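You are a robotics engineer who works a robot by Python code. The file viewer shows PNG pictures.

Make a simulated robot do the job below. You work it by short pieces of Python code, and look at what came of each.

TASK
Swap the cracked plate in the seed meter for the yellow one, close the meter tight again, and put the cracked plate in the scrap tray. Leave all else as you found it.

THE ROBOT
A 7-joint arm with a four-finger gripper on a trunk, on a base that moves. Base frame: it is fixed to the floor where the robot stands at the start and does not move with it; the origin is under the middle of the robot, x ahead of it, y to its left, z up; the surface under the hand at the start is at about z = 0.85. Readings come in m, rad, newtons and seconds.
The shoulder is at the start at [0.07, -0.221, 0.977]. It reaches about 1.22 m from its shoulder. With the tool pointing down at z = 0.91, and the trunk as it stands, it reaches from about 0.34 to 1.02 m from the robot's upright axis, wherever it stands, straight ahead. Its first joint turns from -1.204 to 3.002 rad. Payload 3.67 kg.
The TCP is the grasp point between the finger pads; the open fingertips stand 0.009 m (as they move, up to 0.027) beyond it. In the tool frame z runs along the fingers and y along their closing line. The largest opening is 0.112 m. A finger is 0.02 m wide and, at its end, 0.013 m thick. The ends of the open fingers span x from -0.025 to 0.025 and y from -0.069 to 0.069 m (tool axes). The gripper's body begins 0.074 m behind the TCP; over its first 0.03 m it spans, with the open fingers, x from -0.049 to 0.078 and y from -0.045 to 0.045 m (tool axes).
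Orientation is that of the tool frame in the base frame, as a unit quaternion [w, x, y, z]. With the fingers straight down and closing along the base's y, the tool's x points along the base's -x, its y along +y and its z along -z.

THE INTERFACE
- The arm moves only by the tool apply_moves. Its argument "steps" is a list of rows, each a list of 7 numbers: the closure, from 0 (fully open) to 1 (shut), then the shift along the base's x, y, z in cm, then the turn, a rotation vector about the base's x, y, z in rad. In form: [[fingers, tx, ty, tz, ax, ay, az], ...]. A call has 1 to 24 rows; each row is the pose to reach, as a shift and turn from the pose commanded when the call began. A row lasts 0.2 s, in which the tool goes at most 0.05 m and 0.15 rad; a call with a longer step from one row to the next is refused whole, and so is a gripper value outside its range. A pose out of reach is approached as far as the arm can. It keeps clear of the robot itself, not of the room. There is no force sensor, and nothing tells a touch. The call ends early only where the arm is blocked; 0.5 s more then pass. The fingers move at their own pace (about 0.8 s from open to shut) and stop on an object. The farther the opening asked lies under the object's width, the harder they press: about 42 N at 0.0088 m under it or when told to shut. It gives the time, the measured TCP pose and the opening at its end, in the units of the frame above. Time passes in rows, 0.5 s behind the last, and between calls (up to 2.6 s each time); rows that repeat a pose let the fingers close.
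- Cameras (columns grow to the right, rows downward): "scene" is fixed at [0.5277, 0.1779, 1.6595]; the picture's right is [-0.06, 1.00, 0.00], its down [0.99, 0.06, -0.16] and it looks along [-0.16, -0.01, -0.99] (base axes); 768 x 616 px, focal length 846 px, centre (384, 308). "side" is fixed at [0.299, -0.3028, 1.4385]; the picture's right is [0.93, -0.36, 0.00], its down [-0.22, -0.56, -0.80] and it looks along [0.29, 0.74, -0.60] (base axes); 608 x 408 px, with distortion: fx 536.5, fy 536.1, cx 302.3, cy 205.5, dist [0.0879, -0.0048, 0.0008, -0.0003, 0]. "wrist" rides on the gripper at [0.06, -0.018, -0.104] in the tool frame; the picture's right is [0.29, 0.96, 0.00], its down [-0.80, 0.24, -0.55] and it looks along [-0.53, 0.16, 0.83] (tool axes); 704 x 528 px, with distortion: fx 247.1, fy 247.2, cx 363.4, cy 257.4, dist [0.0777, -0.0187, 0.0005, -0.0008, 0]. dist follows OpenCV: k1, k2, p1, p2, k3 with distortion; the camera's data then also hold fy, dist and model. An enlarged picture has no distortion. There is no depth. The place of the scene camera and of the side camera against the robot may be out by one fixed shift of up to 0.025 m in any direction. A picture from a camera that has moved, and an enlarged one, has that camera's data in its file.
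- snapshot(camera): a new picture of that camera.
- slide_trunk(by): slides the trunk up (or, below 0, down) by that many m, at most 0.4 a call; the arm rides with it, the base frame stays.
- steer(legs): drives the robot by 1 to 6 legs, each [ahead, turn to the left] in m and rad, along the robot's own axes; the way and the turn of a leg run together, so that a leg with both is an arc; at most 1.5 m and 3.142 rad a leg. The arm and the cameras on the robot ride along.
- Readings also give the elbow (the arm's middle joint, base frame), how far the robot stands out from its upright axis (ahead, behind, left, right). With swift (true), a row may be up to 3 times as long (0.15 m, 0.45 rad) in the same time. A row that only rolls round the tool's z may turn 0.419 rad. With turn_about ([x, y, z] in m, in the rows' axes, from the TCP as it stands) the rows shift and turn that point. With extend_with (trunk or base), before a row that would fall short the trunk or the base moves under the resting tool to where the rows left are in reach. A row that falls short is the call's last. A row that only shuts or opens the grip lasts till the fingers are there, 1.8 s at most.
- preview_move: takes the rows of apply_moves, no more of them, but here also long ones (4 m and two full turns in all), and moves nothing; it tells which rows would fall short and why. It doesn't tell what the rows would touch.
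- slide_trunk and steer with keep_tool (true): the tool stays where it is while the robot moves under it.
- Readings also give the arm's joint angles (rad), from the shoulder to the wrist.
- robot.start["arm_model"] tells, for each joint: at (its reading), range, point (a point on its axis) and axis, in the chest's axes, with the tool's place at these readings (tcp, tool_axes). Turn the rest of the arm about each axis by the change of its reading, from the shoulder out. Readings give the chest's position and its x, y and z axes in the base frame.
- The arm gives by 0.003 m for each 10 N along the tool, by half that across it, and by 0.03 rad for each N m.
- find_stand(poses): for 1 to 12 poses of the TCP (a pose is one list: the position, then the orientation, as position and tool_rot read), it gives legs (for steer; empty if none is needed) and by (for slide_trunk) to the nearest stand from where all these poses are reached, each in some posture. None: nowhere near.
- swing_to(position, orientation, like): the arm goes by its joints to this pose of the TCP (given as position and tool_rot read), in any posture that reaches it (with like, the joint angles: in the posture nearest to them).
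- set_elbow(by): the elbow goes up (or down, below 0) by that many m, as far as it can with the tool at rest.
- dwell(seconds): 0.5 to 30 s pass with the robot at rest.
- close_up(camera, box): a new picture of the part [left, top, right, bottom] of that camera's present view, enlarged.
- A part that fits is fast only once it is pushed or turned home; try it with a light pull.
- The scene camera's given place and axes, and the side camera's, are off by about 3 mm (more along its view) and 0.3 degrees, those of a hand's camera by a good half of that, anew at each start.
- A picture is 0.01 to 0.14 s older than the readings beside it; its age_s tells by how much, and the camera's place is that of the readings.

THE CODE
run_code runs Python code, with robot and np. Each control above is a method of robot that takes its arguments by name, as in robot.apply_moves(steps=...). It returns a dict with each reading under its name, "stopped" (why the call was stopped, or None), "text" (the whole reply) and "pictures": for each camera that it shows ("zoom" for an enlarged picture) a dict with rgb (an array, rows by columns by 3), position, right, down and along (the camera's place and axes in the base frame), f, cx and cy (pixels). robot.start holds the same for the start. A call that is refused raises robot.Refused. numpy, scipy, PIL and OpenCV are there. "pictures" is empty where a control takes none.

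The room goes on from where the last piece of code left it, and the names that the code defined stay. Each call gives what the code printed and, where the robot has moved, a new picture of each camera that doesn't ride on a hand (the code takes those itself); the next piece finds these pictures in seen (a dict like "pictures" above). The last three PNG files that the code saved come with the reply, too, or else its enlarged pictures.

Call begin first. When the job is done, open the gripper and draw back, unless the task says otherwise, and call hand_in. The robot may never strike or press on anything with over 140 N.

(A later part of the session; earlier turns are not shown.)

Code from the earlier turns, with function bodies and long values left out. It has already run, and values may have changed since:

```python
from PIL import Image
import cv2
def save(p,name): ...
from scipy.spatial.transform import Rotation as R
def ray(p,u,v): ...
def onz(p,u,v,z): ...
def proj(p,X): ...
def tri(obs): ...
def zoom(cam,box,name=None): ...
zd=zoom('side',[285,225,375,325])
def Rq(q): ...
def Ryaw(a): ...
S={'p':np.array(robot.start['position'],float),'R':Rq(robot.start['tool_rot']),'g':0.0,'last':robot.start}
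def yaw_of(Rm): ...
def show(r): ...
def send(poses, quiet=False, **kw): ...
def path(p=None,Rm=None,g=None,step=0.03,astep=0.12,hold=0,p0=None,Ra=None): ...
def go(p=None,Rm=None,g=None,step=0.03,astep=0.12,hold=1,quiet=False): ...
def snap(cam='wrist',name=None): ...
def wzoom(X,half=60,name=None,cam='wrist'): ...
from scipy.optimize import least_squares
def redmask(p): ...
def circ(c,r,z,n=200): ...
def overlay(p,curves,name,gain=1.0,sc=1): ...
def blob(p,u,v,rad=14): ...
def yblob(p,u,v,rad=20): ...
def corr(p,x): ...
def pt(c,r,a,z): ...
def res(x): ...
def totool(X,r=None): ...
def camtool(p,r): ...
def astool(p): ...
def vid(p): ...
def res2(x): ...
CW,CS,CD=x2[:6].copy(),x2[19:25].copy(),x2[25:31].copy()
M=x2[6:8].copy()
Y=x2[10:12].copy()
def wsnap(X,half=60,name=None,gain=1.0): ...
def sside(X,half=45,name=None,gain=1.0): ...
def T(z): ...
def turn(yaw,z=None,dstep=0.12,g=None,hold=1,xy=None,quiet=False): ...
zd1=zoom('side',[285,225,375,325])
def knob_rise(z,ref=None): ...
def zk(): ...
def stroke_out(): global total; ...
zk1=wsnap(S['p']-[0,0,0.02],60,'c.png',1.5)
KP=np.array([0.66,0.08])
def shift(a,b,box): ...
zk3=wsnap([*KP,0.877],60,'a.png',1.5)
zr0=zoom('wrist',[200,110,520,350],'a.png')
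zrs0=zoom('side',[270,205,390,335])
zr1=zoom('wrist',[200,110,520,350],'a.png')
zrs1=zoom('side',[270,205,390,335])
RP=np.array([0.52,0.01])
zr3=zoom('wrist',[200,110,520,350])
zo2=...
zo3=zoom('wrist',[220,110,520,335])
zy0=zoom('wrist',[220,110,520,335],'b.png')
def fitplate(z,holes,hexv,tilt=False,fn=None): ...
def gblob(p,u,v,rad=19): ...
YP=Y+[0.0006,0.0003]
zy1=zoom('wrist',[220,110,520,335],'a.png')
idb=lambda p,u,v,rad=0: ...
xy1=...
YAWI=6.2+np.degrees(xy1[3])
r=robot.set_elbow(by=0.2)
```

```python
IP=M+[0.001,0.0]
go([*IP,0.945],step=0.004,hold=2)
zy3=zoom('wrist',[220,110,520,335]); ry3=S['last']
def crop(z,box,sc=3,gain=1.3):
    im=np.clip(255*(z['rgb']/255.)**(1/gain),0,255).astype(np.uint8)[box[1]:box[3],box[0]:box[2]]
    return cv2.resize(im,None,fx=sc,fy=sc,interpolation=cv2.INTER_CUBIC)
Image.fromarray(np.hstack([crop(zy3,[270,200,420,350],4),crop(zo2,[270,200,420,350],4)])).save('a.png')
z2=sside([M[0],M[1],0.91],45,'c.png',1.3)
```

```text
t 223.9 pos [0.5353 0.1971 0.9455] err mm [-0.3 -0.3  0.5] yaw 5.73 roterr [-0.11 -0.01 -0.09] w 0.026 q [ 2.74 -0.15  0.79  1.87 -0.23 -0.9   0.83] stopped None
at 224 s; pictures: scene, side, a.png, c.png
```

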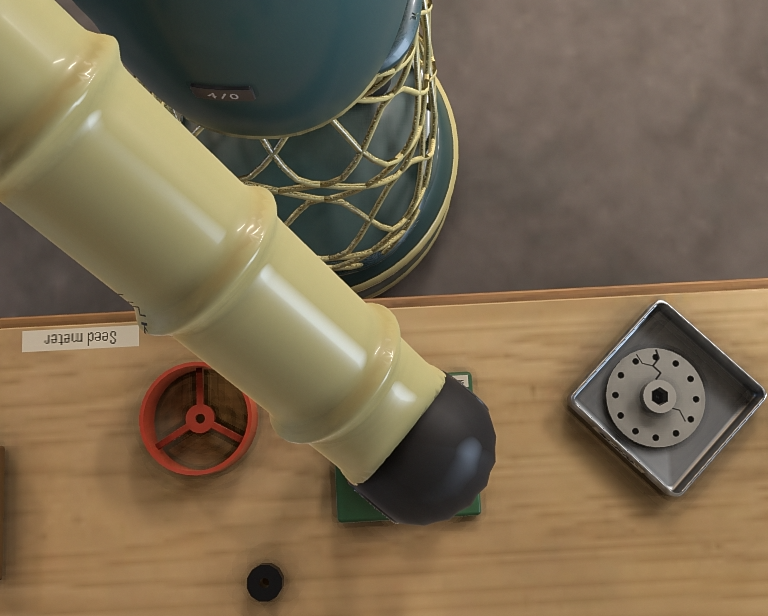

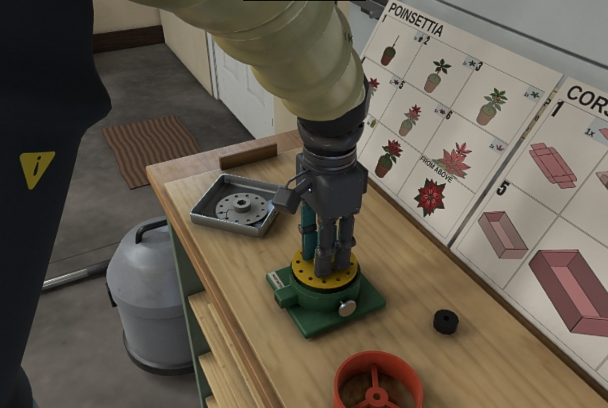

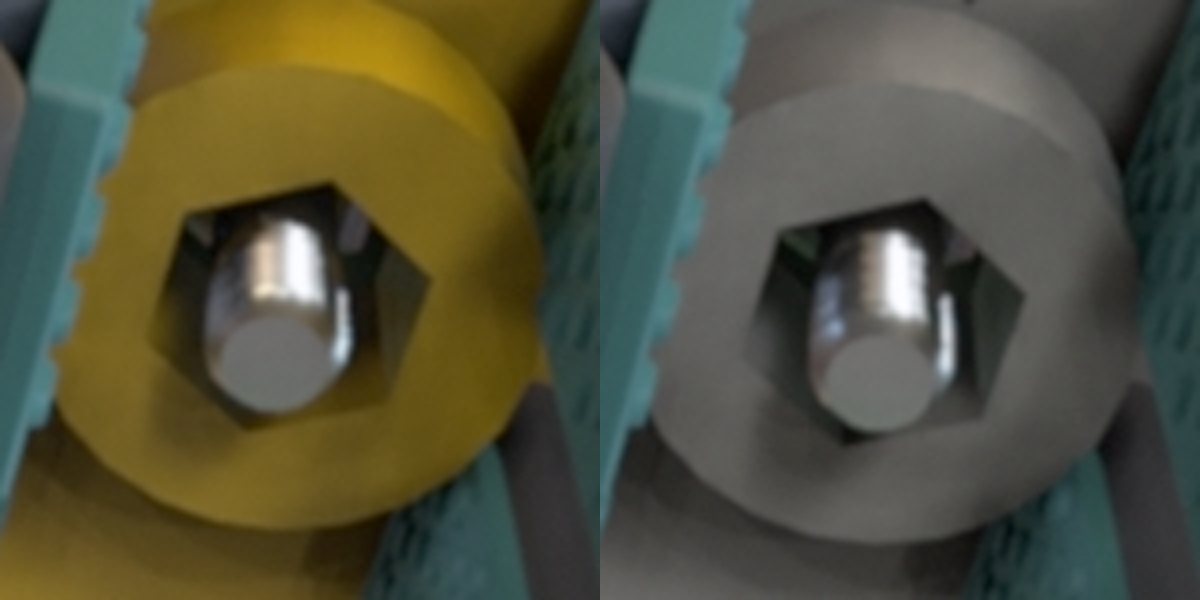

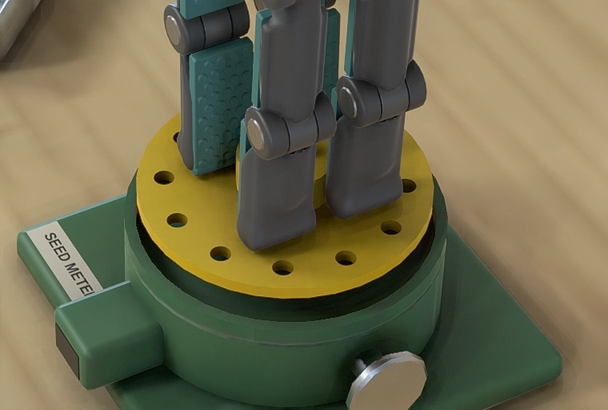

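```python
IP=IP+[0.0,-0.0004]
for z in [0.941,0.938,0.935,0.932,0.930,0.928,0.9265]:
    r=go([*IP,z],step=0.001,hold=2)
    if r['position'][2]-z>0.003: break
zy4=zoom('wrist',[220,110,520,335],'a.png'); ry4=S['last']
z2=sside([M[0],M[1],0.91],45,'c.png',1.3)
```

```text
t 225.6 pos [0.5366 0.1973 0.9416] err mm [1.  0.3 0.6] yaw 5.85 roterr [-0.11 -0.12  0.03] w 0.026 q [ 2.74 -0.16  0.79  1.87 -0.23 -0.89  0.83] stopped None
t 226.7 pos [0.5359 0.1977 0.9375] err mm [ 0.3  0.7 -0.5] yaw 5.84 roterr [-0.23 -0.01  0.03] w 0.026 q [ 2.7  -0.13  0.82  1.87 -0.3  -0.9   0.89] stopped None
t 227.8 pos [0.5361 0.1961 0.936 ] err mm [ 0.5 -0.9  1. ] yaw 5.84 roterr [-0.23 -0.01  0.03] w 0.026 q [ 2.7  -0.13  0.82  1.87 -0.3  -0.9   0.89] stopped None
t 228.9 pos [0.5359 0.1961 0.9315] err mm [ 0.3 -0.9 -0.5] yaw 5.84 roterr [-0.23 -0.01  0.03] w 0.026 q [ 2.7  -0.13  0.82  1.88 -0.3  -0.89  0.89] stopped None
t 229.8 pos [0.5351 0.1955 0.931 ] err mm [-0.5 -1.5  1. ] yaw 5.84 roterr [0.11 0.01 0.03] w 0.026 q [ 2.7  -0.13  0.82  1.88 -0.3  -0.88  0.89] stopped None
t 230.7 pos [0.5351 0.1955 0.931 ] err mm [-0.5 -1.5  3. ] yaw 5.84 roterr [0.11 0.01 0.03] w 0.026 q [ 2.7  -0.13  0.82  1.88 -0.3  -0.88  0.89] stopped None
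at 231 s; pictures: scene, side, a.png, c.png
```

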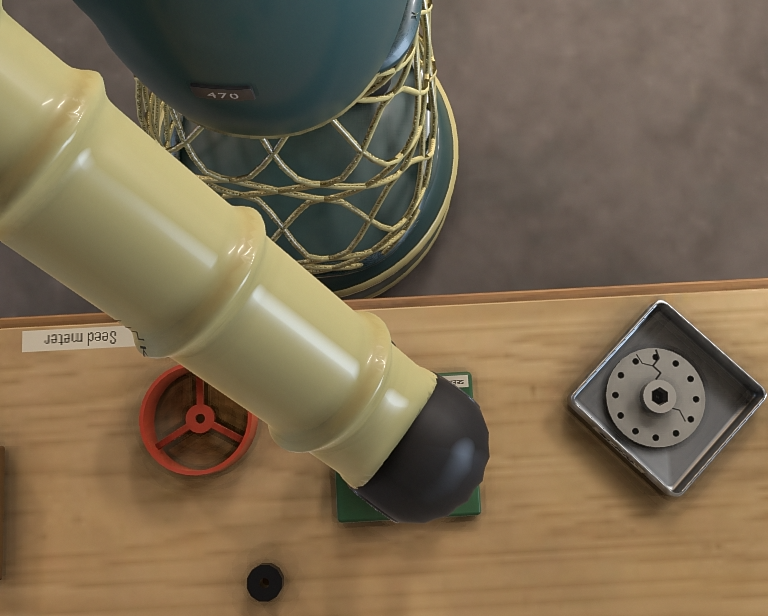

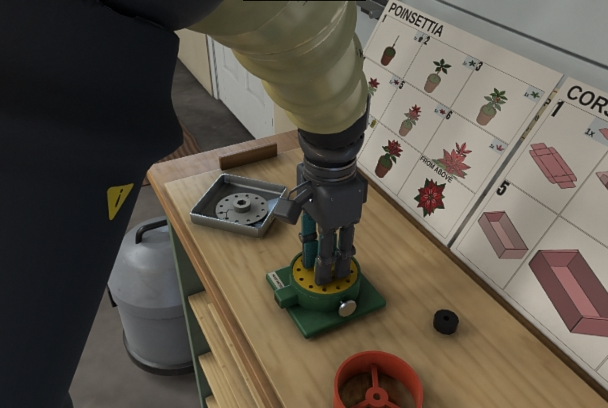

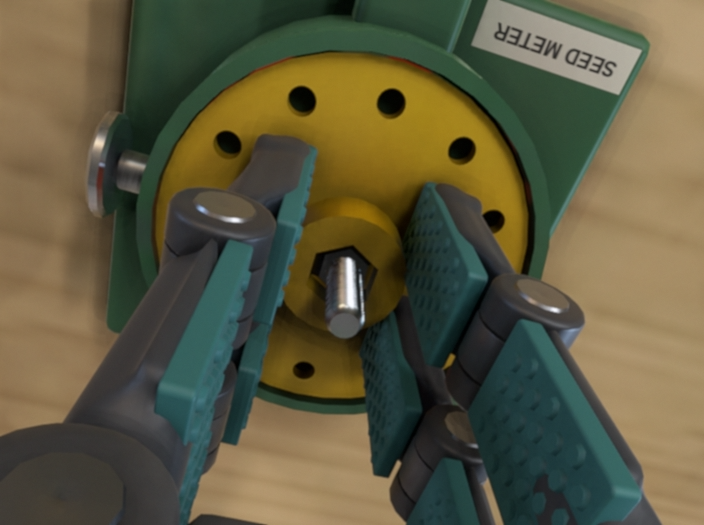

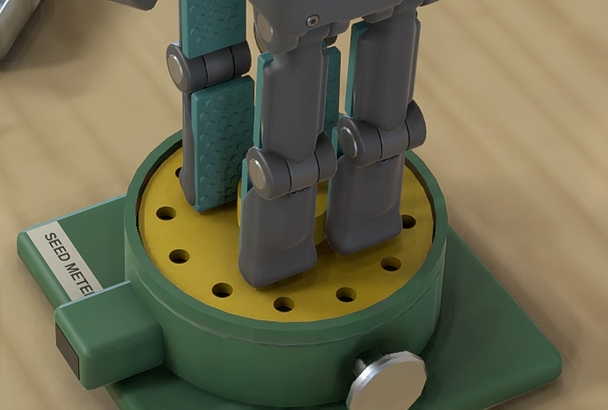

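```python
go([*IP,0.9295],step=0.002,hold=0,quiet=True)
go(g=0.6,hold=2)
go([*IP,0.97],step=0.008,hold=0,quiet=True); go([*IP,1.0],hold=0,quiet=True)
go([*RP,1.0],Ryaw(0),g=0.0,hold=0,quiet=True); S['yaw']=0
go([*RP,0.92],step=0.02,hold=2)
zs5=zoom('scene',[345,385,470,510],'c.png')
go([*RP,0.884],step=0.006,hold=2)
zr4=zoom('wrist',[200,110,520,350],'a.png')
print('shift of hub vs release',shift(zr3,zr4,[300,220,425,335]))
```

```text
t 232.1 pos [0.5348 0.1958 0.9317] err mm [-0.8 -1.2  2.2] yaw 5.73 roterr [ 0.    0.   -0.09] w 0.0443 q [ 2.7  -0.13  0.82  1.88 -0.3  -0.88  0.89] stopped None
t 237.7 pos [0.5196 0.01   0.9198] err mm [-0.4  0.  -0.2] yaw 0.0 roterr [0.11 0.11 0.  ] w 0.1116 q [ 2.74  0.18  0.68  2.17 -0.52 -0.83  0.98] stopped None
t 239.5 pos [0.5202 0.0097 0.884 ] err mm [ 0.2 -0.3  0. ] yaw 0.0 roterr [0.11 0.11 0.  ] w 0.1116 q [ 2.71  0.15  0.66  2.19 -0.56 -0.75  1.  ] stopped None
shift of hub vs release (np.float64(-0.7023767530918121), np.float64(-0.003303023986518383), np.float32(0.99796003))
at 240 s; pictures: scene, side, c.png, a.png
```

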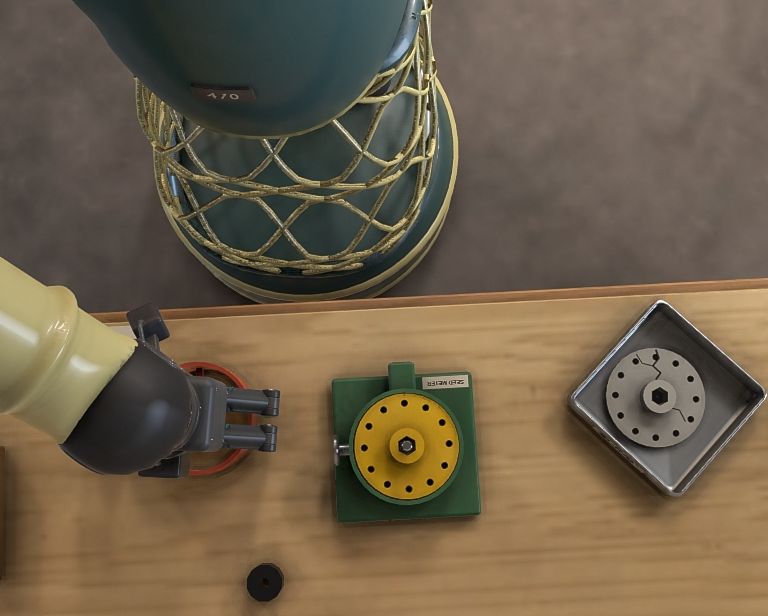

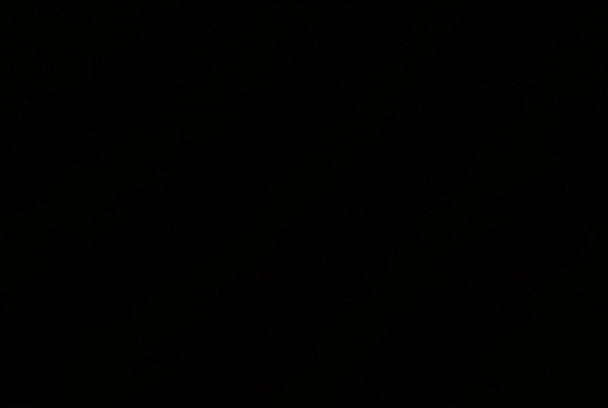

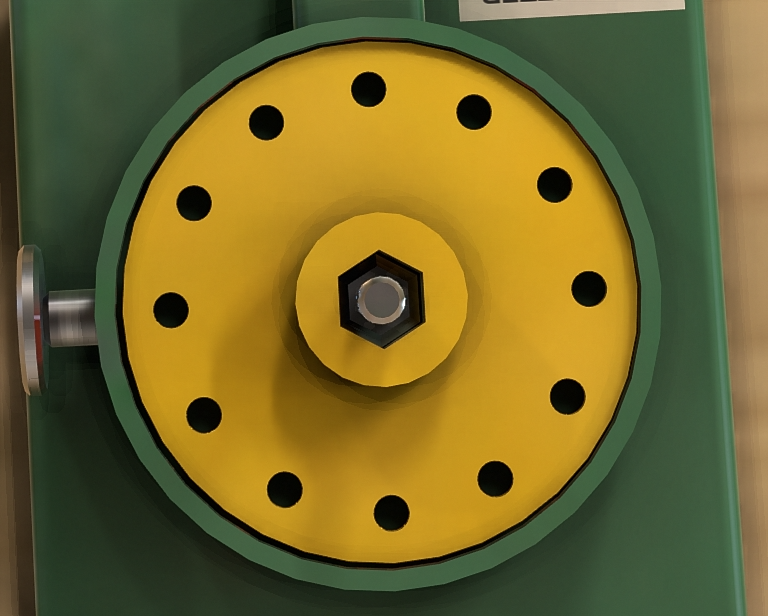

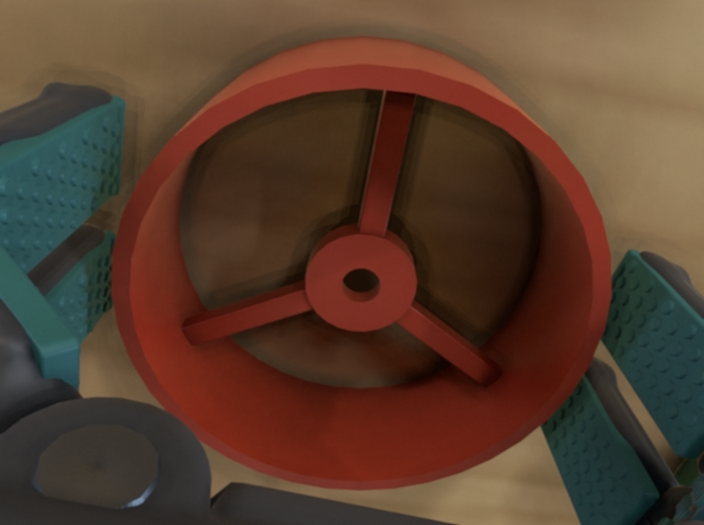

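```python
go(g=0.2,hold=3)
go([*RP,0.90],step=0.005,hold=0,quiet=True); go([*RP,1.0],step=0.025,hold=0,quiet=True)
go([*M,1.0],step=0.025,hold=1)
r=robot.set_elbow(by=0.03); S['last']=r
go([*M,0.97],step=0.01,hold=0,quiet=True)
go([*M,0.953],step=0.004,hold=2)
zr5=zoom('wrist',[200,110,520,350],'a.png'); zrs5=zoom('side',[270,205,390,335],'b.png')
print('hub',shift(zr1,zr5,[305,290,420,335]),'label',shift(zr1,zr5,[465,2,600,55]),'side',shift(zrs1,zrs5,[170,80,230,200]))
```

```text
t 240.9 pos [0.5202 0.0094 0.8843] err mm [ 0.2 -0.6  0.3] yaw -0.0 roterr [0.   0.11 0.  ] w 0.0993 q [ 2.71  0.15  0.66  2.2  -0.56 -0.75  1.  ] stopped None
t 245.6 pos [0.5339 0.1971 0.9992] err mm [-0.7 -0.3 -0.8] yaw 0.0 roterr [0.11 0.11 0.  ] w 0.0993 q [ 2.71 -0.04  0.9   1.82 -0.36 -1.03  1.04] stopped None
t 249.1 pos [0.5349 0.1977 0.954 ] err mm [0.3 0.3 1. ] yaw -0.0 roterr [0.   0.23 0.  ] w 0.0993 q [ 2.74 -0.14  0.8   1.86 -0.23 -0.92  0.94] stopped None
hub (np.float64(0.16112524271011353), np.float64(-1.2957252264022827), np.float32(0.9113649)) label (np.float64(-1.0793833956122398), np.float64(-1.266572505235672), np.float32(0.9962814)) side (np.float64(0.9233316630125046), np.float64(-2.2466528862714767), np.float32(0.98623526))
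at 249 s; pictures: scene, side, a.png, b.png
```

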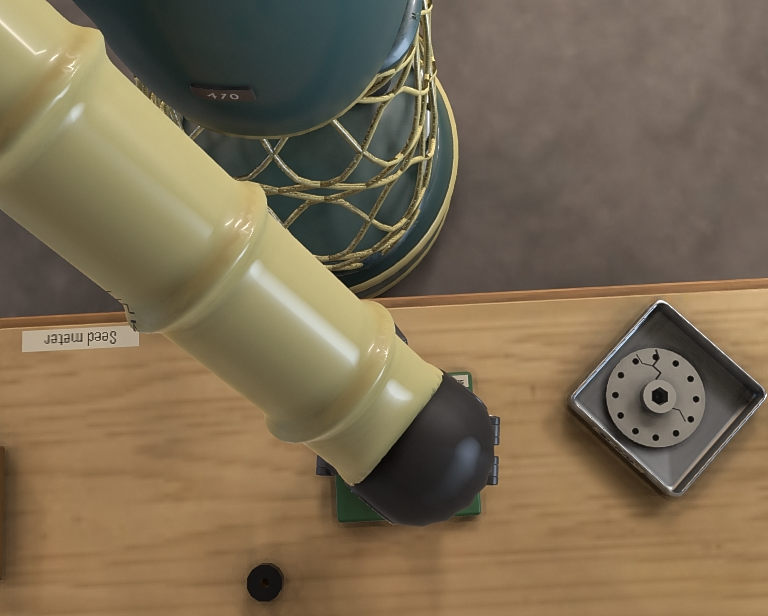

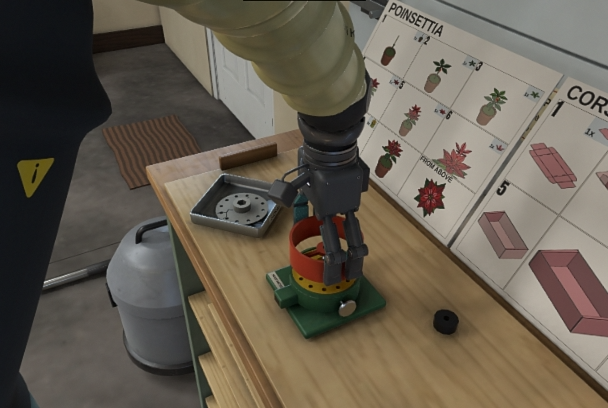

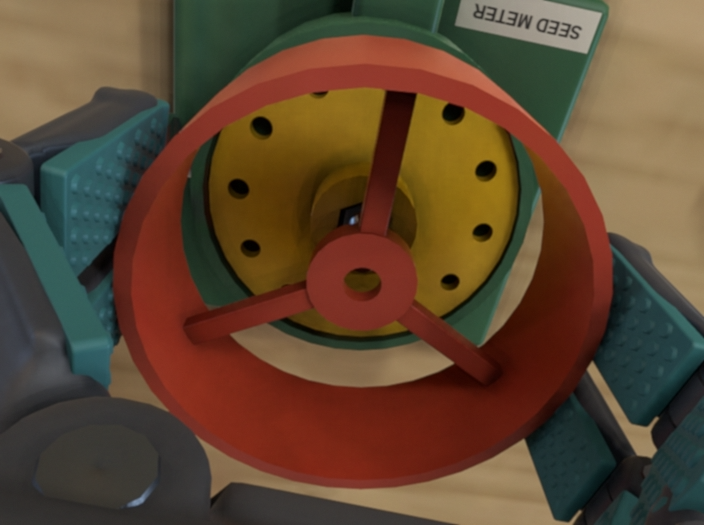

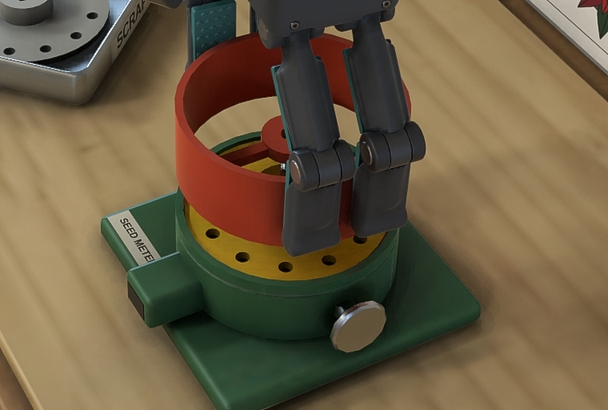

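```python
for z in [0.949,0.946,0.943,0.939,0.935,0.932,0.930,0.928,0.9265]:
    r=go([*M,z],step=0.001,hold=2)
    if r['position'][2]-z>0.003: break
zr6=zoom('wrist',[200,110,520,350],'a.png'); zrs6=zoom('side',[270,205,390,335],'b.png')
print('label',shift(zr0,zr6,[475,5,620,65]),'side',shift(zrs0,zrs6,[170,100,230,260]))
```

```text
t 250.4 pos [0.5347 0.1961 0.9469] err mm [ 0.1 -1.3 -2.1] yaw 0.0 roterr [0.11 0.23 0.  ] w 0.0993 q [ 2.74 -0.14  0.8   1.87 -0.24 -0.91  0.94] stopped None
t 251.5 pos [0.5353 0.1971 0.9471] err mm [ 0.7 -0.3  1.1] yaw 0.0 roterr [0.11 0.23 0.  ] w 0.0993 q [ 2.74 -0.14  0.8   1.87 -0.24 -0.9   0.94] stopped None
t 252.7 pos [0.5358 0.197  0.9439] err mm [ 1.2 -0.4  0.9] yaw 0.0 roterr [0.11 0.23 0.  ] w 0.0993 q [ 2.74 -0.15  0.8   1.87 -0.24 -0.9   0.94] stopped None
t 254.0 pos [0.535  0.1966 0.9393] err mm [ 0.4 -0.8  0.3] yaw 0.0 roterr [0.11 0.23 0.  ] w 0.0993 q [ 2.74 -0.15  0.79  1.87 -0.24 -0.89  0.94] stopped None
t 255.3 pos [0.5363 0.1979 0.9344] err mm [ 1.7  0.5 -0.6] yaw 0.0 roterr [0.11 0.23 0.  ] w 0.0993 q [ 2.73 -0.15  0.8   1.88 -0.25 -0.88  0.95] stopped None
t 256.7 pos [0.5343 0.198  0.9322] err mm [-0.3  0.6  0.2] yaw -0.0 roterr [0.   0.23 0.  ] w 0.0993 q [ 2.73 -0.15  0.79  1.88 -0.25 -0.88  0.95] stopped None
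t 257.6 pos [0.5343 0.197  0.93  ] err mm [-0.3 -0.4  0. ] yaw -0.0 roterr [0. 0. 0.] w 0.0993 q [ 2.73 -0.16  0.79  1.88 -0.25 -0.87  0.95] stopped None
t 258.5 pos [0.5343 0.197  0.93  ] err mm [-0.3 -0.4  2. ] yaw -0.0 roterr [0. 0. 0.] w 0.0993 q [ 2.72 -0.16  0.79  1.88 -0.25 -0.87  0.95] stopped None
t 259.4 pos [0.5345 0.197  0.9299] err mm [-0.1 -0.4  3.4] yaw -0.0 roterr [0.11 0.   0.  ] w 0.0993 q [ 2.72 -0.16  0.79  1.88 -0.25 -0.87  0.94] stopped None
label (np.float64(-0.8975945189595222), np.float64(-1.2216995507478714), np.float32(0.9975279)) side (np.float64(0.2265569418668747), np.float64(-0.472033828496933), np.float32(0.99851584))
at 259 s; pictures: scene, side, a.png, b.png
```

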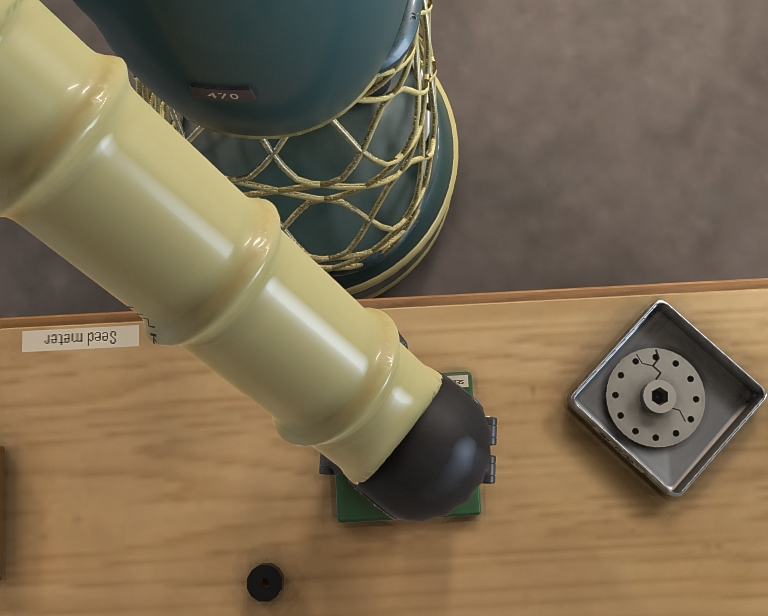

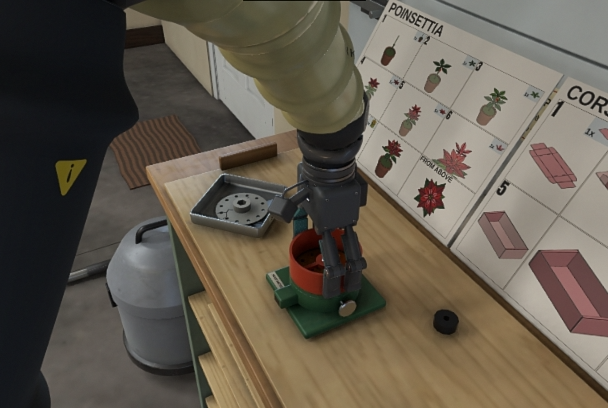

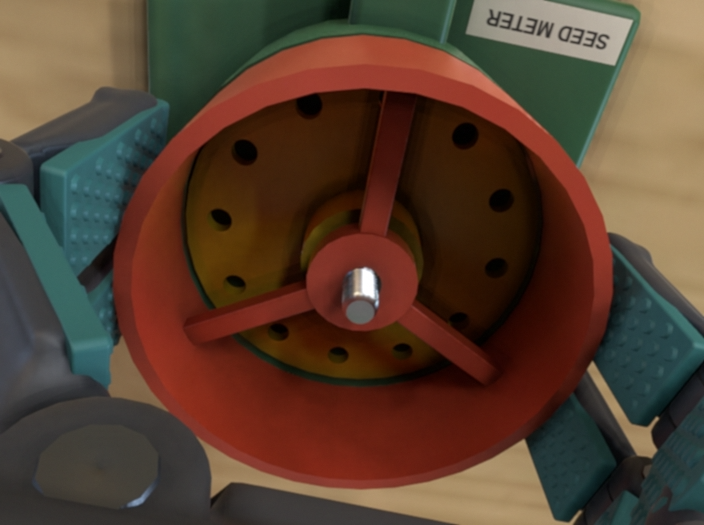

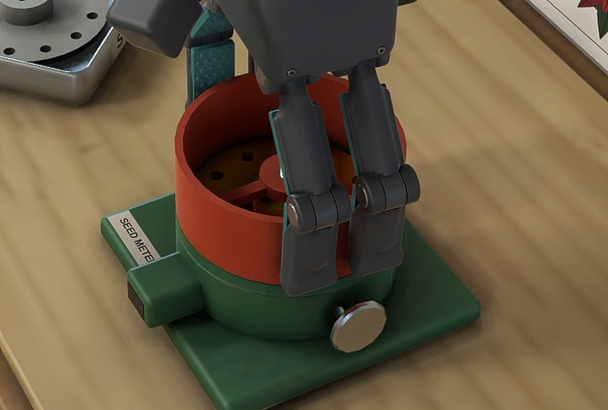

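```python
go([*M,0.9295],step=0.002,hold=0,quiet=True)
go(g=0.0,hold=2)
go([*M,0.965],step=0.007,hold=0,quiet=True); go([*M,1.0],hold=0,quiet=True)
go([*KP,1.0],g=0.6,hold=0,quiet=True)
go([*KP,0.915],step=0.02,hold=1)
go([*KP,0.8915],step=0.005,hold=2)
zk5=wsnap([*KP,0.877],60,'a.png',1.5)
s=shift(zk3,zk5,[240,170,490,390]); print(s,zk5['cx']-zk3['cx'],zk5['cy']-zk3['cy'])
zs6=zoom('scene',[365,405,450,490],'b.png')
```

```text
t 260.9 pos [0.5353 0.1964 0.9298] err mm [ 0.7 -1.   0.3] yaw 0.0 roterr [0.11 0.11 0.  ] w 0.1121 q [ 2.72 -0.15  0.79  1.88 -0.25 -0.87  0.94] stopped None
t 266.3 pos [0.6618 0.081  0.9138] err mm [ 1.8  1.  -1.2] yaw 0.12 roterr [0.23 0.23 0.11] w 0.0453 q [ 2.59 -0.02  0.61  1.79 -0.37 -0.91  0.78] stopped None
t 267.7 pos [0.6589 0.0797 0.8915] err mm [-1.1 -0.3  0. ] yaw 0.0 roterr [0.23 0.23 0.  ] w 0.0453 q [ 2.57 -0.02  0.6   1.81 -0.38 -0.87  0.79] stopped None
(np.float64(-0.9099835157394409), np.float64(2.421016365289688), np.float32(0.9798937)) 8.5 -4.400000000000034
at 268 s; pictures: scene, side, a.png, b.png
```

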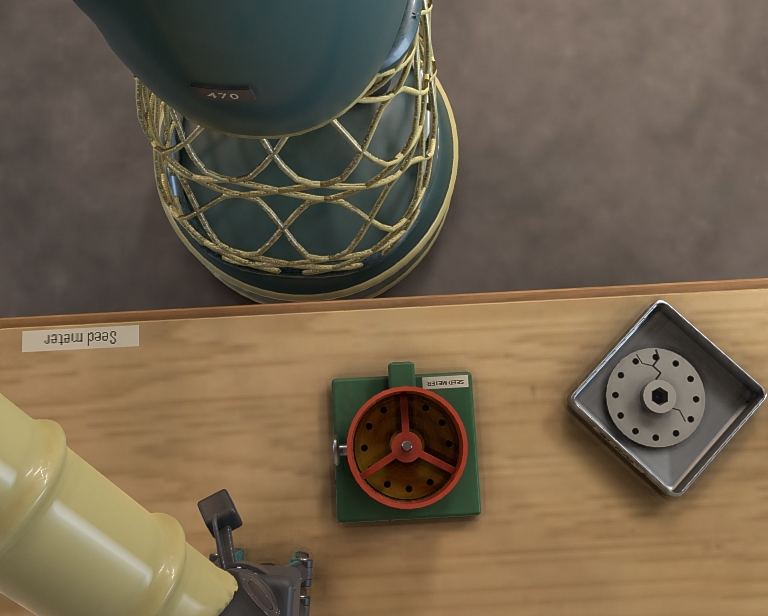

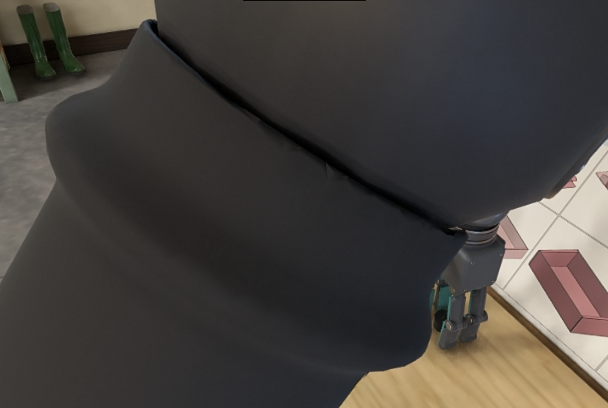

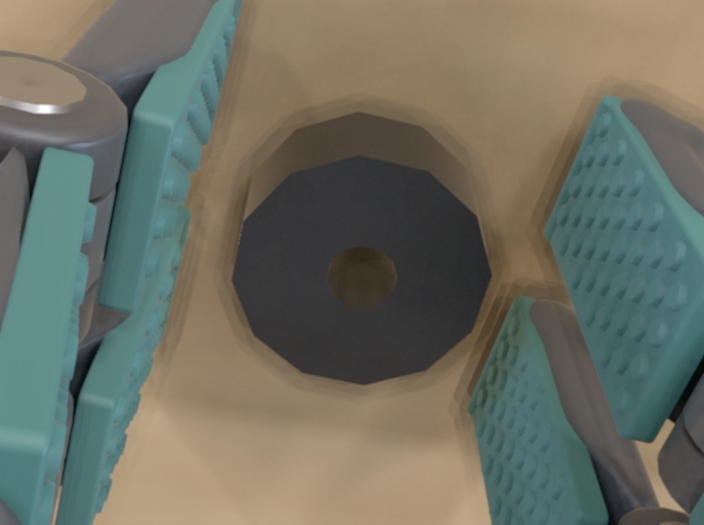

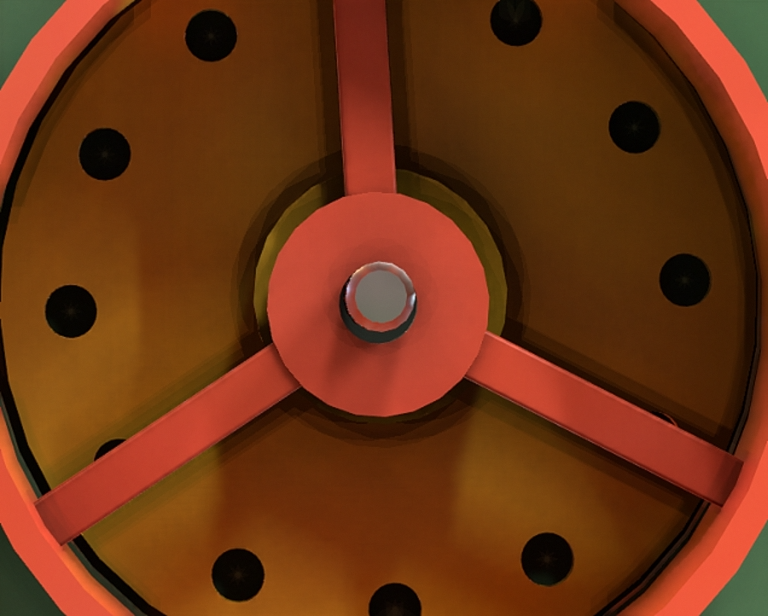

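```python
print('now',onz(T(zk5),362,277,0.0142)*1000,'held before',onz(T(zk1),352,287,0.0147)*1000,'at release',onz(T(zk3),363,274,0.0147)*1000)
go(g=1.0,hold=2)
go([*KP,0.91],step=0.005,hold=0,quiet=True); go([*KP,1.0],step=0.025,hold=0,quiet=True)
go([*M,1.01],step=0.025,hold=0,quiet=True)
turn(240,dstep=0.3)
go([*M,0.985],step=0.008,hold=2)
zk6=wsnap(S['p']-[0,0,0.02],60,'a.png',1.5)
za=zoom('side',[285,205,375,305],'b.png')
```

```text
now [-2.4089 -0.2142 14.2   ] held before [-1.41    0.4074 14.7   ] at release [-1.3375  0.6973 14.7   ]
t 268.9 pos [0.6593 0.0794 0.8912] err mm [-0.7 -0.6 -0.3] yaw 0.0 roterr [0.23 0.23 0.  ] w 0.0278 q [ 2.57 -0.02  0.6   1.81 -0.38 -0.87  0.79] stopped None
t 277.0 pos [0.5353 0.1957 1.0104] err mm [ 0.7 -1.7  0.4] yaw -120.0 roterr [ 0.06 -0.1   0.  ] w 0.0278 q [ 2.07  0.19  1.57  1.82 -1.08 -1.55 -2.57] stopped None
t 278.2 pos [0.5348 0.1949 0.9835] err mm [ 0.2 -2.5 -1.5] yaw -120.25 roterr [-0.04 -0.16 -0.25] w 0.0278 q [ 2.04  0.19  1.56  1.84 -1.1  -1.52 -2.56] stopped None
at 278 s; pictures: scene, side, a.png, b.png
```

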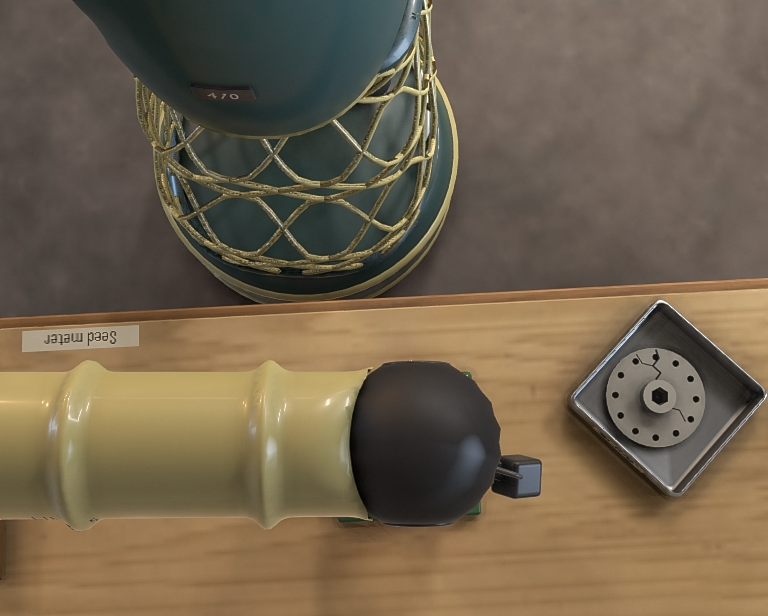

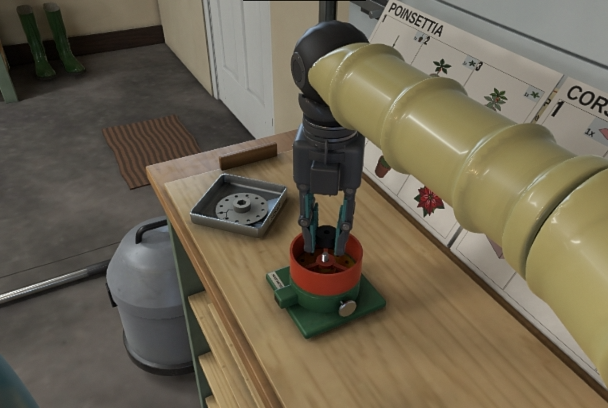

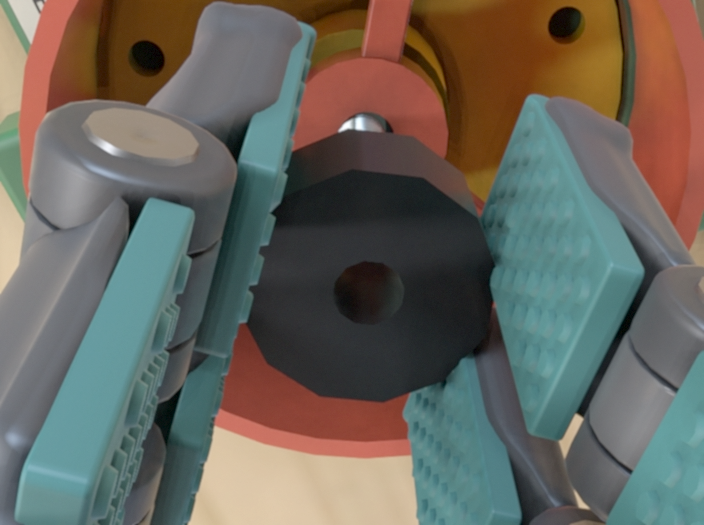

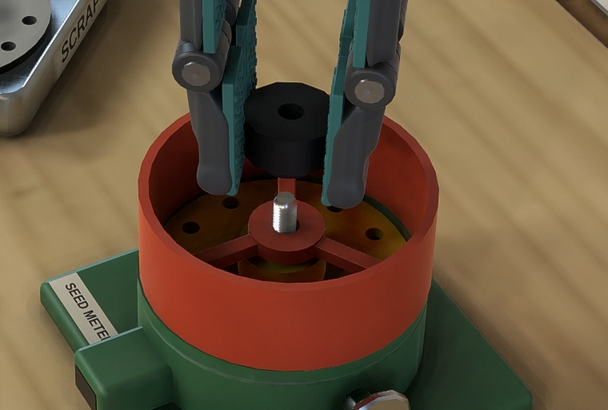

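```python
c6=corr(zs6,CS)
HB=np.array([onz(c6,*blob(zs6,u,v,36),0.9005) for u,v in [(105,154),(71,311),(238,574),(547,558),(685,279),(634,127)]])
cc=np.linalg.lstsq(np.c_[2*HB[:,:2],np.ones(len(HB))],(HB[:,:2]**2).sum(1),rcond=None)[0][:2]
ph=np.angle(np.exp(12j*np.arctan2(HB[:,1]-cc[1],HB[:,0]-cc[0])).mean())/12
STUD=onz(c6,381,296,0.933); print('plate centre',cc,np.degrees(ph),'stud',STUD,M)
HALL=np.array([pt(cc,0.03726,ph+i*np.pi/6,0.9005) for i in range(12)])
go([*M,0.974],step=0.004,hold=2)
zk7=zoom('wrist',[250,110,490,290]); overlay(zk7,[],'a.png',gain=1.6); rk7=S['last']
zk7s=zoom('side',[300,215,352,270]); overlay(zk7s,[],'b.png',gain=1.6)
print(np.round(proj(corr(zk7,CW),HALL)))
```

```text
plate centre [0.5344 0.1975] 6.0010353629515265 stud [0.5346 0.197  0.933 ] [0.5346 0.1974]
t 279.3 pos [0.5351 0.1964 0.9744] err mm [ 0.5 -1.   0.4] yaw -120.25 roterr [-0.   -0.   -0.25] w 0.0278 q [ 2.04  0.19  1.54  1.85 -1.11 -1.51 -2.55] stopped None
[[477. 190.]
 [437. 120.]
 [361.  79.]
 [274.  87.]
 [207. 139.]
 [180. 214.]
 [194. 288.]
 [241. 343.]
 [306. 370.]
 [376. 365.]
 [437. 329.]
 [475. 267.]]
at 279 s; pictures: scene, side, a.png, b.png
```

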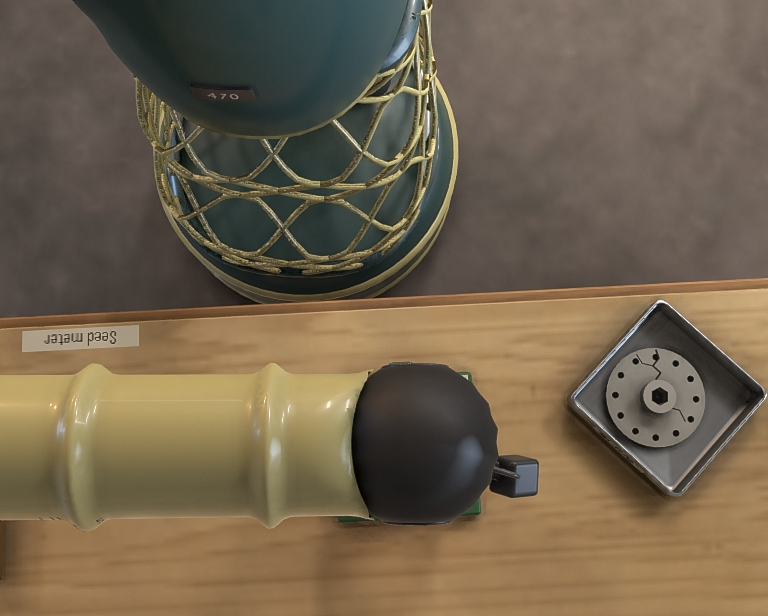

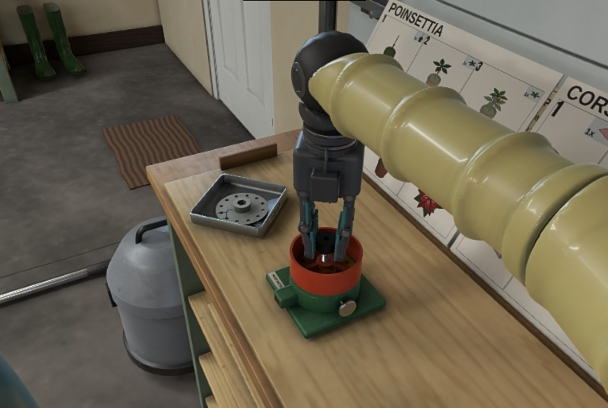

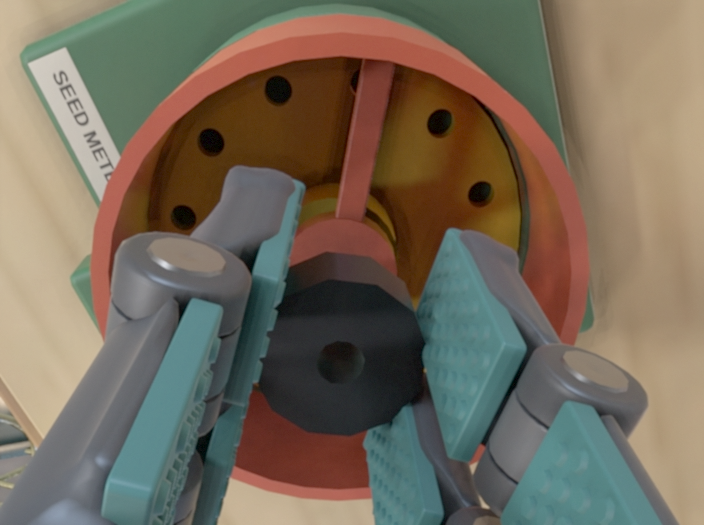

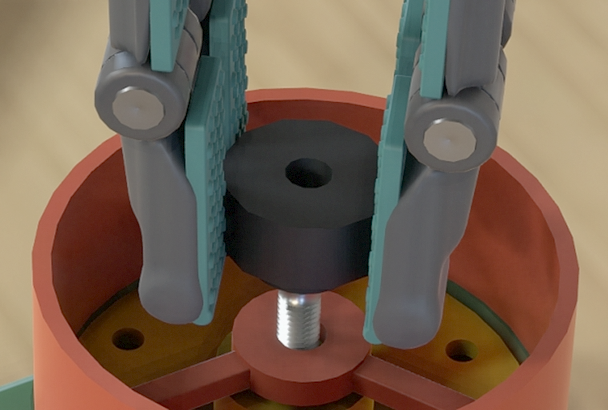

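```python
c=corr(zk7,CW)
hs=[(0,(481,193)),(1,(440,123)),(3,(278,89)),(4,(210,141)),(5,(183,216))]
hs=[(i,blob(zk7,*uv,rad=19)) for i,uv in hs]
def rs(d):
    q=dict(c); q['position']=c['position']+d[:3]; Rz=R.from_rotvec([0,0,d[3]])
    for k in ['right','down','along']: q[k]=Rz.apply(c[k])
    return q
f=least_squares(lambda d:np.r_[np.ravel([proj(rs(d),HALL[i])[0]-uv for i,uv in hs]),d[3]/0.003],np.zeros(4),x_scale=1e-3); print(f.x,f.fun)
cq=rs(f.x); cd7=corr(zk7s,CD)
print('side stud check',proj(cd7,[*STUD[:2],0.92]),proj(cd7,[[*STUD[:2],z] for z in (0.955,0.96)]))
X,e=tri([(cq,341,362),(cd7,309,173)]); print(X,e,(X-STUD)*1000)
for z in (0.958,0.959,0.960): print(z,(onz(cq,341,362,z)-STUD)[:2]*1000,(onz(cd7,309,173,z)-STUD)[:2]*1000)
print('in tool',onz(T(zk7),341,362,0.0145)*1000)
```

```text
[-0.0005  0.0008 -0.0002  0.    ] [ 0.1751 -0.5422  0.2745  0.4196 -0.2701  0.5504 -0.0335 -0.0777 -0.1406
 -0.4186  0.0075]
side stud check [[297.5945 336.6033]] [[303.1759 194.6987]
 [303.9998 173.7509]]
[0.5354 0.1963 0.9605] [0.0001 0.0001] [ 0.7882 -0.6842 27.4928]
0.958 [ 0.6059 -2.0443] [1.908  1.9913]
0.959 [ 0.7184 -1.5156] [1.4174 0.9293]
0.96 [ 0.8308 -0.9868] [ 0.9267 -0.1326]
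in tool [-1.2417  0.9841 14.5   ]
at 279 s; pictures: none, as the robot has not moved
```

```python
NP=M+[-0.0008,0.0007]
for z in [0.970,0.967,0.965,0.963,0.961,0.9595,0.958]:
    r=go([*NP,z],step=0.001,hold=2)
    zz=zoom('side',[285,225,375,325])
    try: k=knob_rise(zz)
    except Exception as e: k=(np.nan,0,0)
    print('   expected rise',round((z-0.9543)*1000,1),'seen',np.round(k,2))
    if k[0]-(z-0.9543)*1000>1.5: break
overlay(zz,[],'a.png',gain=1.5)
```

```text
t 280.8 pos [0.5336 0.1976 0.9703] err mm [-0.2 -0.5  0.3] yaw -120.25 roterr [-0.   -0.   -0.25] w 0.0278 q [ 2.04  0.19  1.54  1.85 -1.12 -1.5  -2.55] stopped None
   expected rise 15.7 seen [16.41 -2.19  0.97]
t 281.9 pos [0.5338 0.1967 0.9681] err mm [ 0.  -1.4  1.1] yaw -120.25 roterr [-0.   -0.   -0.25] w 0.0278 q [ 2.03  0.19  1.54  1.85 -1.12 -1.5  -2.55] stopped None
   expected rise 12.7 seen [13.41 -0.5   0.97]
t 282.8 pos [0.5345 0.1976 0.9664] err mm [ 0.7 -0.5  1.4] yaw -120.25 roterr [-0.2  -0.11 -0.25] w 0.0278 q [ 2.03  0.19  1.53  1.85 -1.12 -1.5  -2.55] stopped None
   expected rise 10.7 seen [11.93  0.85  0.97]
t 283.7 pos [0.5346 0.1967 0.963 ] err mm [ 0.8 -1.4  0. ] yaw -120.25 roterr [-0.04 -0.16 -0.25] w 0.0278 q [ 2.03  0.19  1.53  1.86 -1.13 -1.49 -2.54] stopped None
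   expected rise 8.7 seen [7.93 1.   0.97]
t 284.6 pos [0.535  0.1966 0.9623] err mm [ 1.2 -1.5  1.3] yaw -120.25 roterr [-0.14 -0.21 -0.25] w 0.0278 q [ 2.03  0.19  1.53  1.86 -1.13 -1.49 -2.54] stopped None
   expected rise 6.7 seen [6.85 1.42 0.97]
t 285.5 pos [0.5328 0.1968 0.9598] err mm [-1.  -1.3  0.3] yaw -120.15 roterr [ 0.07 -0.35 -0.16] w 0.0278 q [ 2.03  0.19  1.52  1.86 -1.13 -1.49 -2.54] stopped None
   expected rise 5.2 seen [ 4.6  -0.12  0.96]
t 286.4 pos [0.5328 0.1969 0.9598] err mm [-1.  -1.2  1.8] yaw -120.15 roterr [ 0.07 -0.35 -0.16] w 0.0278 q [ 2.02  0.19  1.54  1.86 -1.13 -1.5  -2.54] stopped None
   expected rise 3.7 seen [ 4.59 -0.23  0.97]
at 286 s; pictures: scene, side, a.png
```

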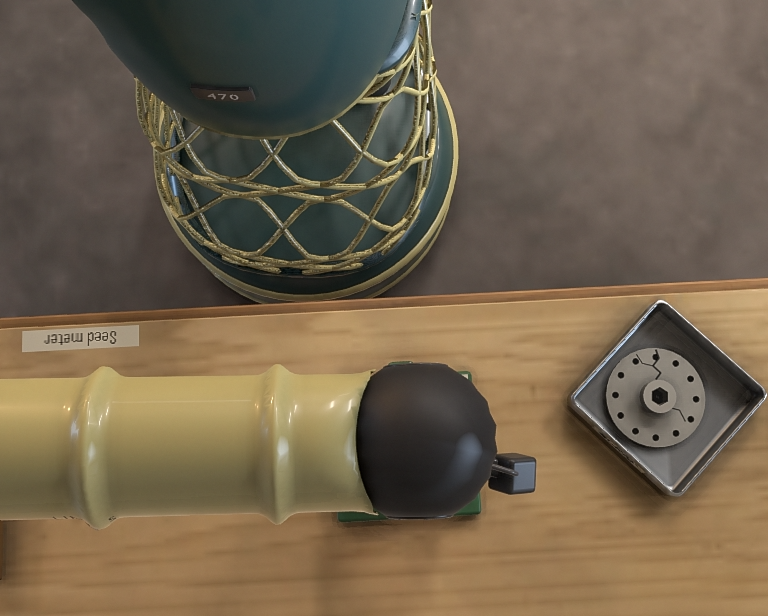

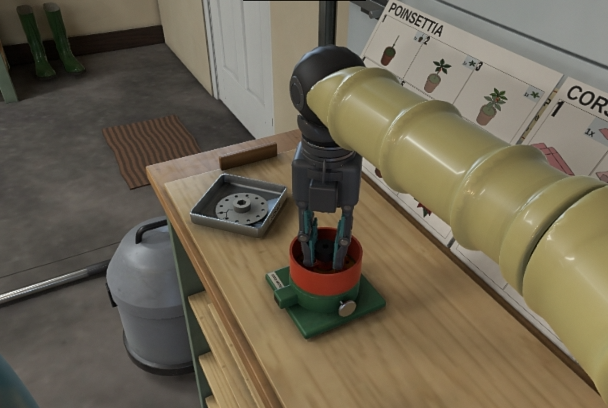

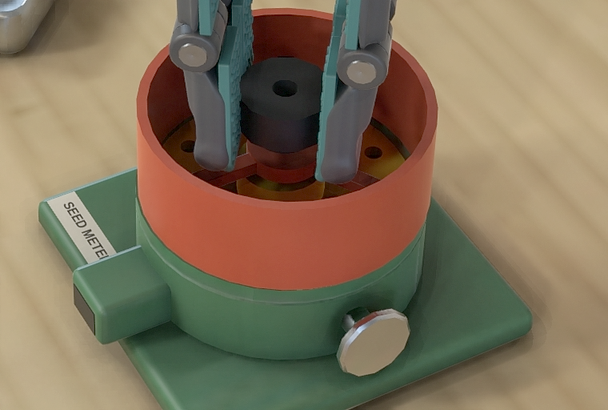

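```python
def base_check(z=None):
    z=z or zoom('side',[285,225,375,325])
    a=shift(zd,z,[30,185,130,345]); b=shift(zd,z,[440,250,545,360]); t=shift(zd,z,[4,4,60,65])
    print('base left',np.round(a,2),'base right',np.round(b,2),'tray',np.round(t,2)); return z
base_check(zd1); base_check(zz);
```

```text
base left [-0.1   0.16  1.  ] base right [-0.08 -0.06  1.  ] tray [0.1  0.01 1.  ]
base left [-1.02  1.44  0.99] base right [0.07 0.62 1.  ] tray [1.29 0.18 0.97]
at 286 s; pictures: none, as the robot has not moved
```

```python
r=turn(60,z=0.9575,dstep=0.12,xy=M+[-0.0004,-0.0004])
zz=zoom('side',[285,225,375,325]); overlay(zz,[],'a.png',gain=1.5); print(np.round(knob_rise(zz),2)); base_check(zz)
r=turn(-60,z=0.957,dstep=0.12,xy=M+[-0.0002,0.0])
zw1=zoom('wrist',[220,110,520,335],'b.png')
r=go(S['p']+[0,0,0.0045],step=0.001,hold=2)
zw2=zoom('wrist',[220,110,520,335],'c.png')
print(shift(zw1,zw2,[230,15,470,100]))
tin=300
```

```text
t 292.5 pos [0.5338 0.1966 0.9584] err mm [-0.4 -0.4  0.9] yaw 60.16 roterr [0.2  0.11 0.16] w 0.0275 q [ 2.51  0.04  1.04  1.86 -0.64 -1.06  0.23] stopped None
[18.39 -9.15  0.43]
base left [ 439.61 -119.51    0.57] base right [-436.42   16.98    0.74] tray [228.88  34.17   0.62]
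t 296.5 pos [0.5344 0.1968 0.9579] err mm [ 0.  -0.6  0.9] yaw -60.0 roterr [ 0.14 -0.21 -0.  ] w 0.0275 q [ 2.76 -0.15  0.79  1.86 -0.22 -0.92  1.97] stopped None
t 298.0 pos [0.5345 0.1969 0.958 ] err mm [ 0.1 -0.5 -3.5] yaw -60.26 roterr [-0.06 -0.1  -0.26] w 0.0275 q [ 2.76 -0.15  0.79  1.86 -0.21 -0.92  1.97] stopped None
(np.float64(-0.0025796827394515276), np.float64(0.043396539986133575), np.float32(0.9998541))
at 298 s; pictures: scene, side, a.png, b.png, c.png
```

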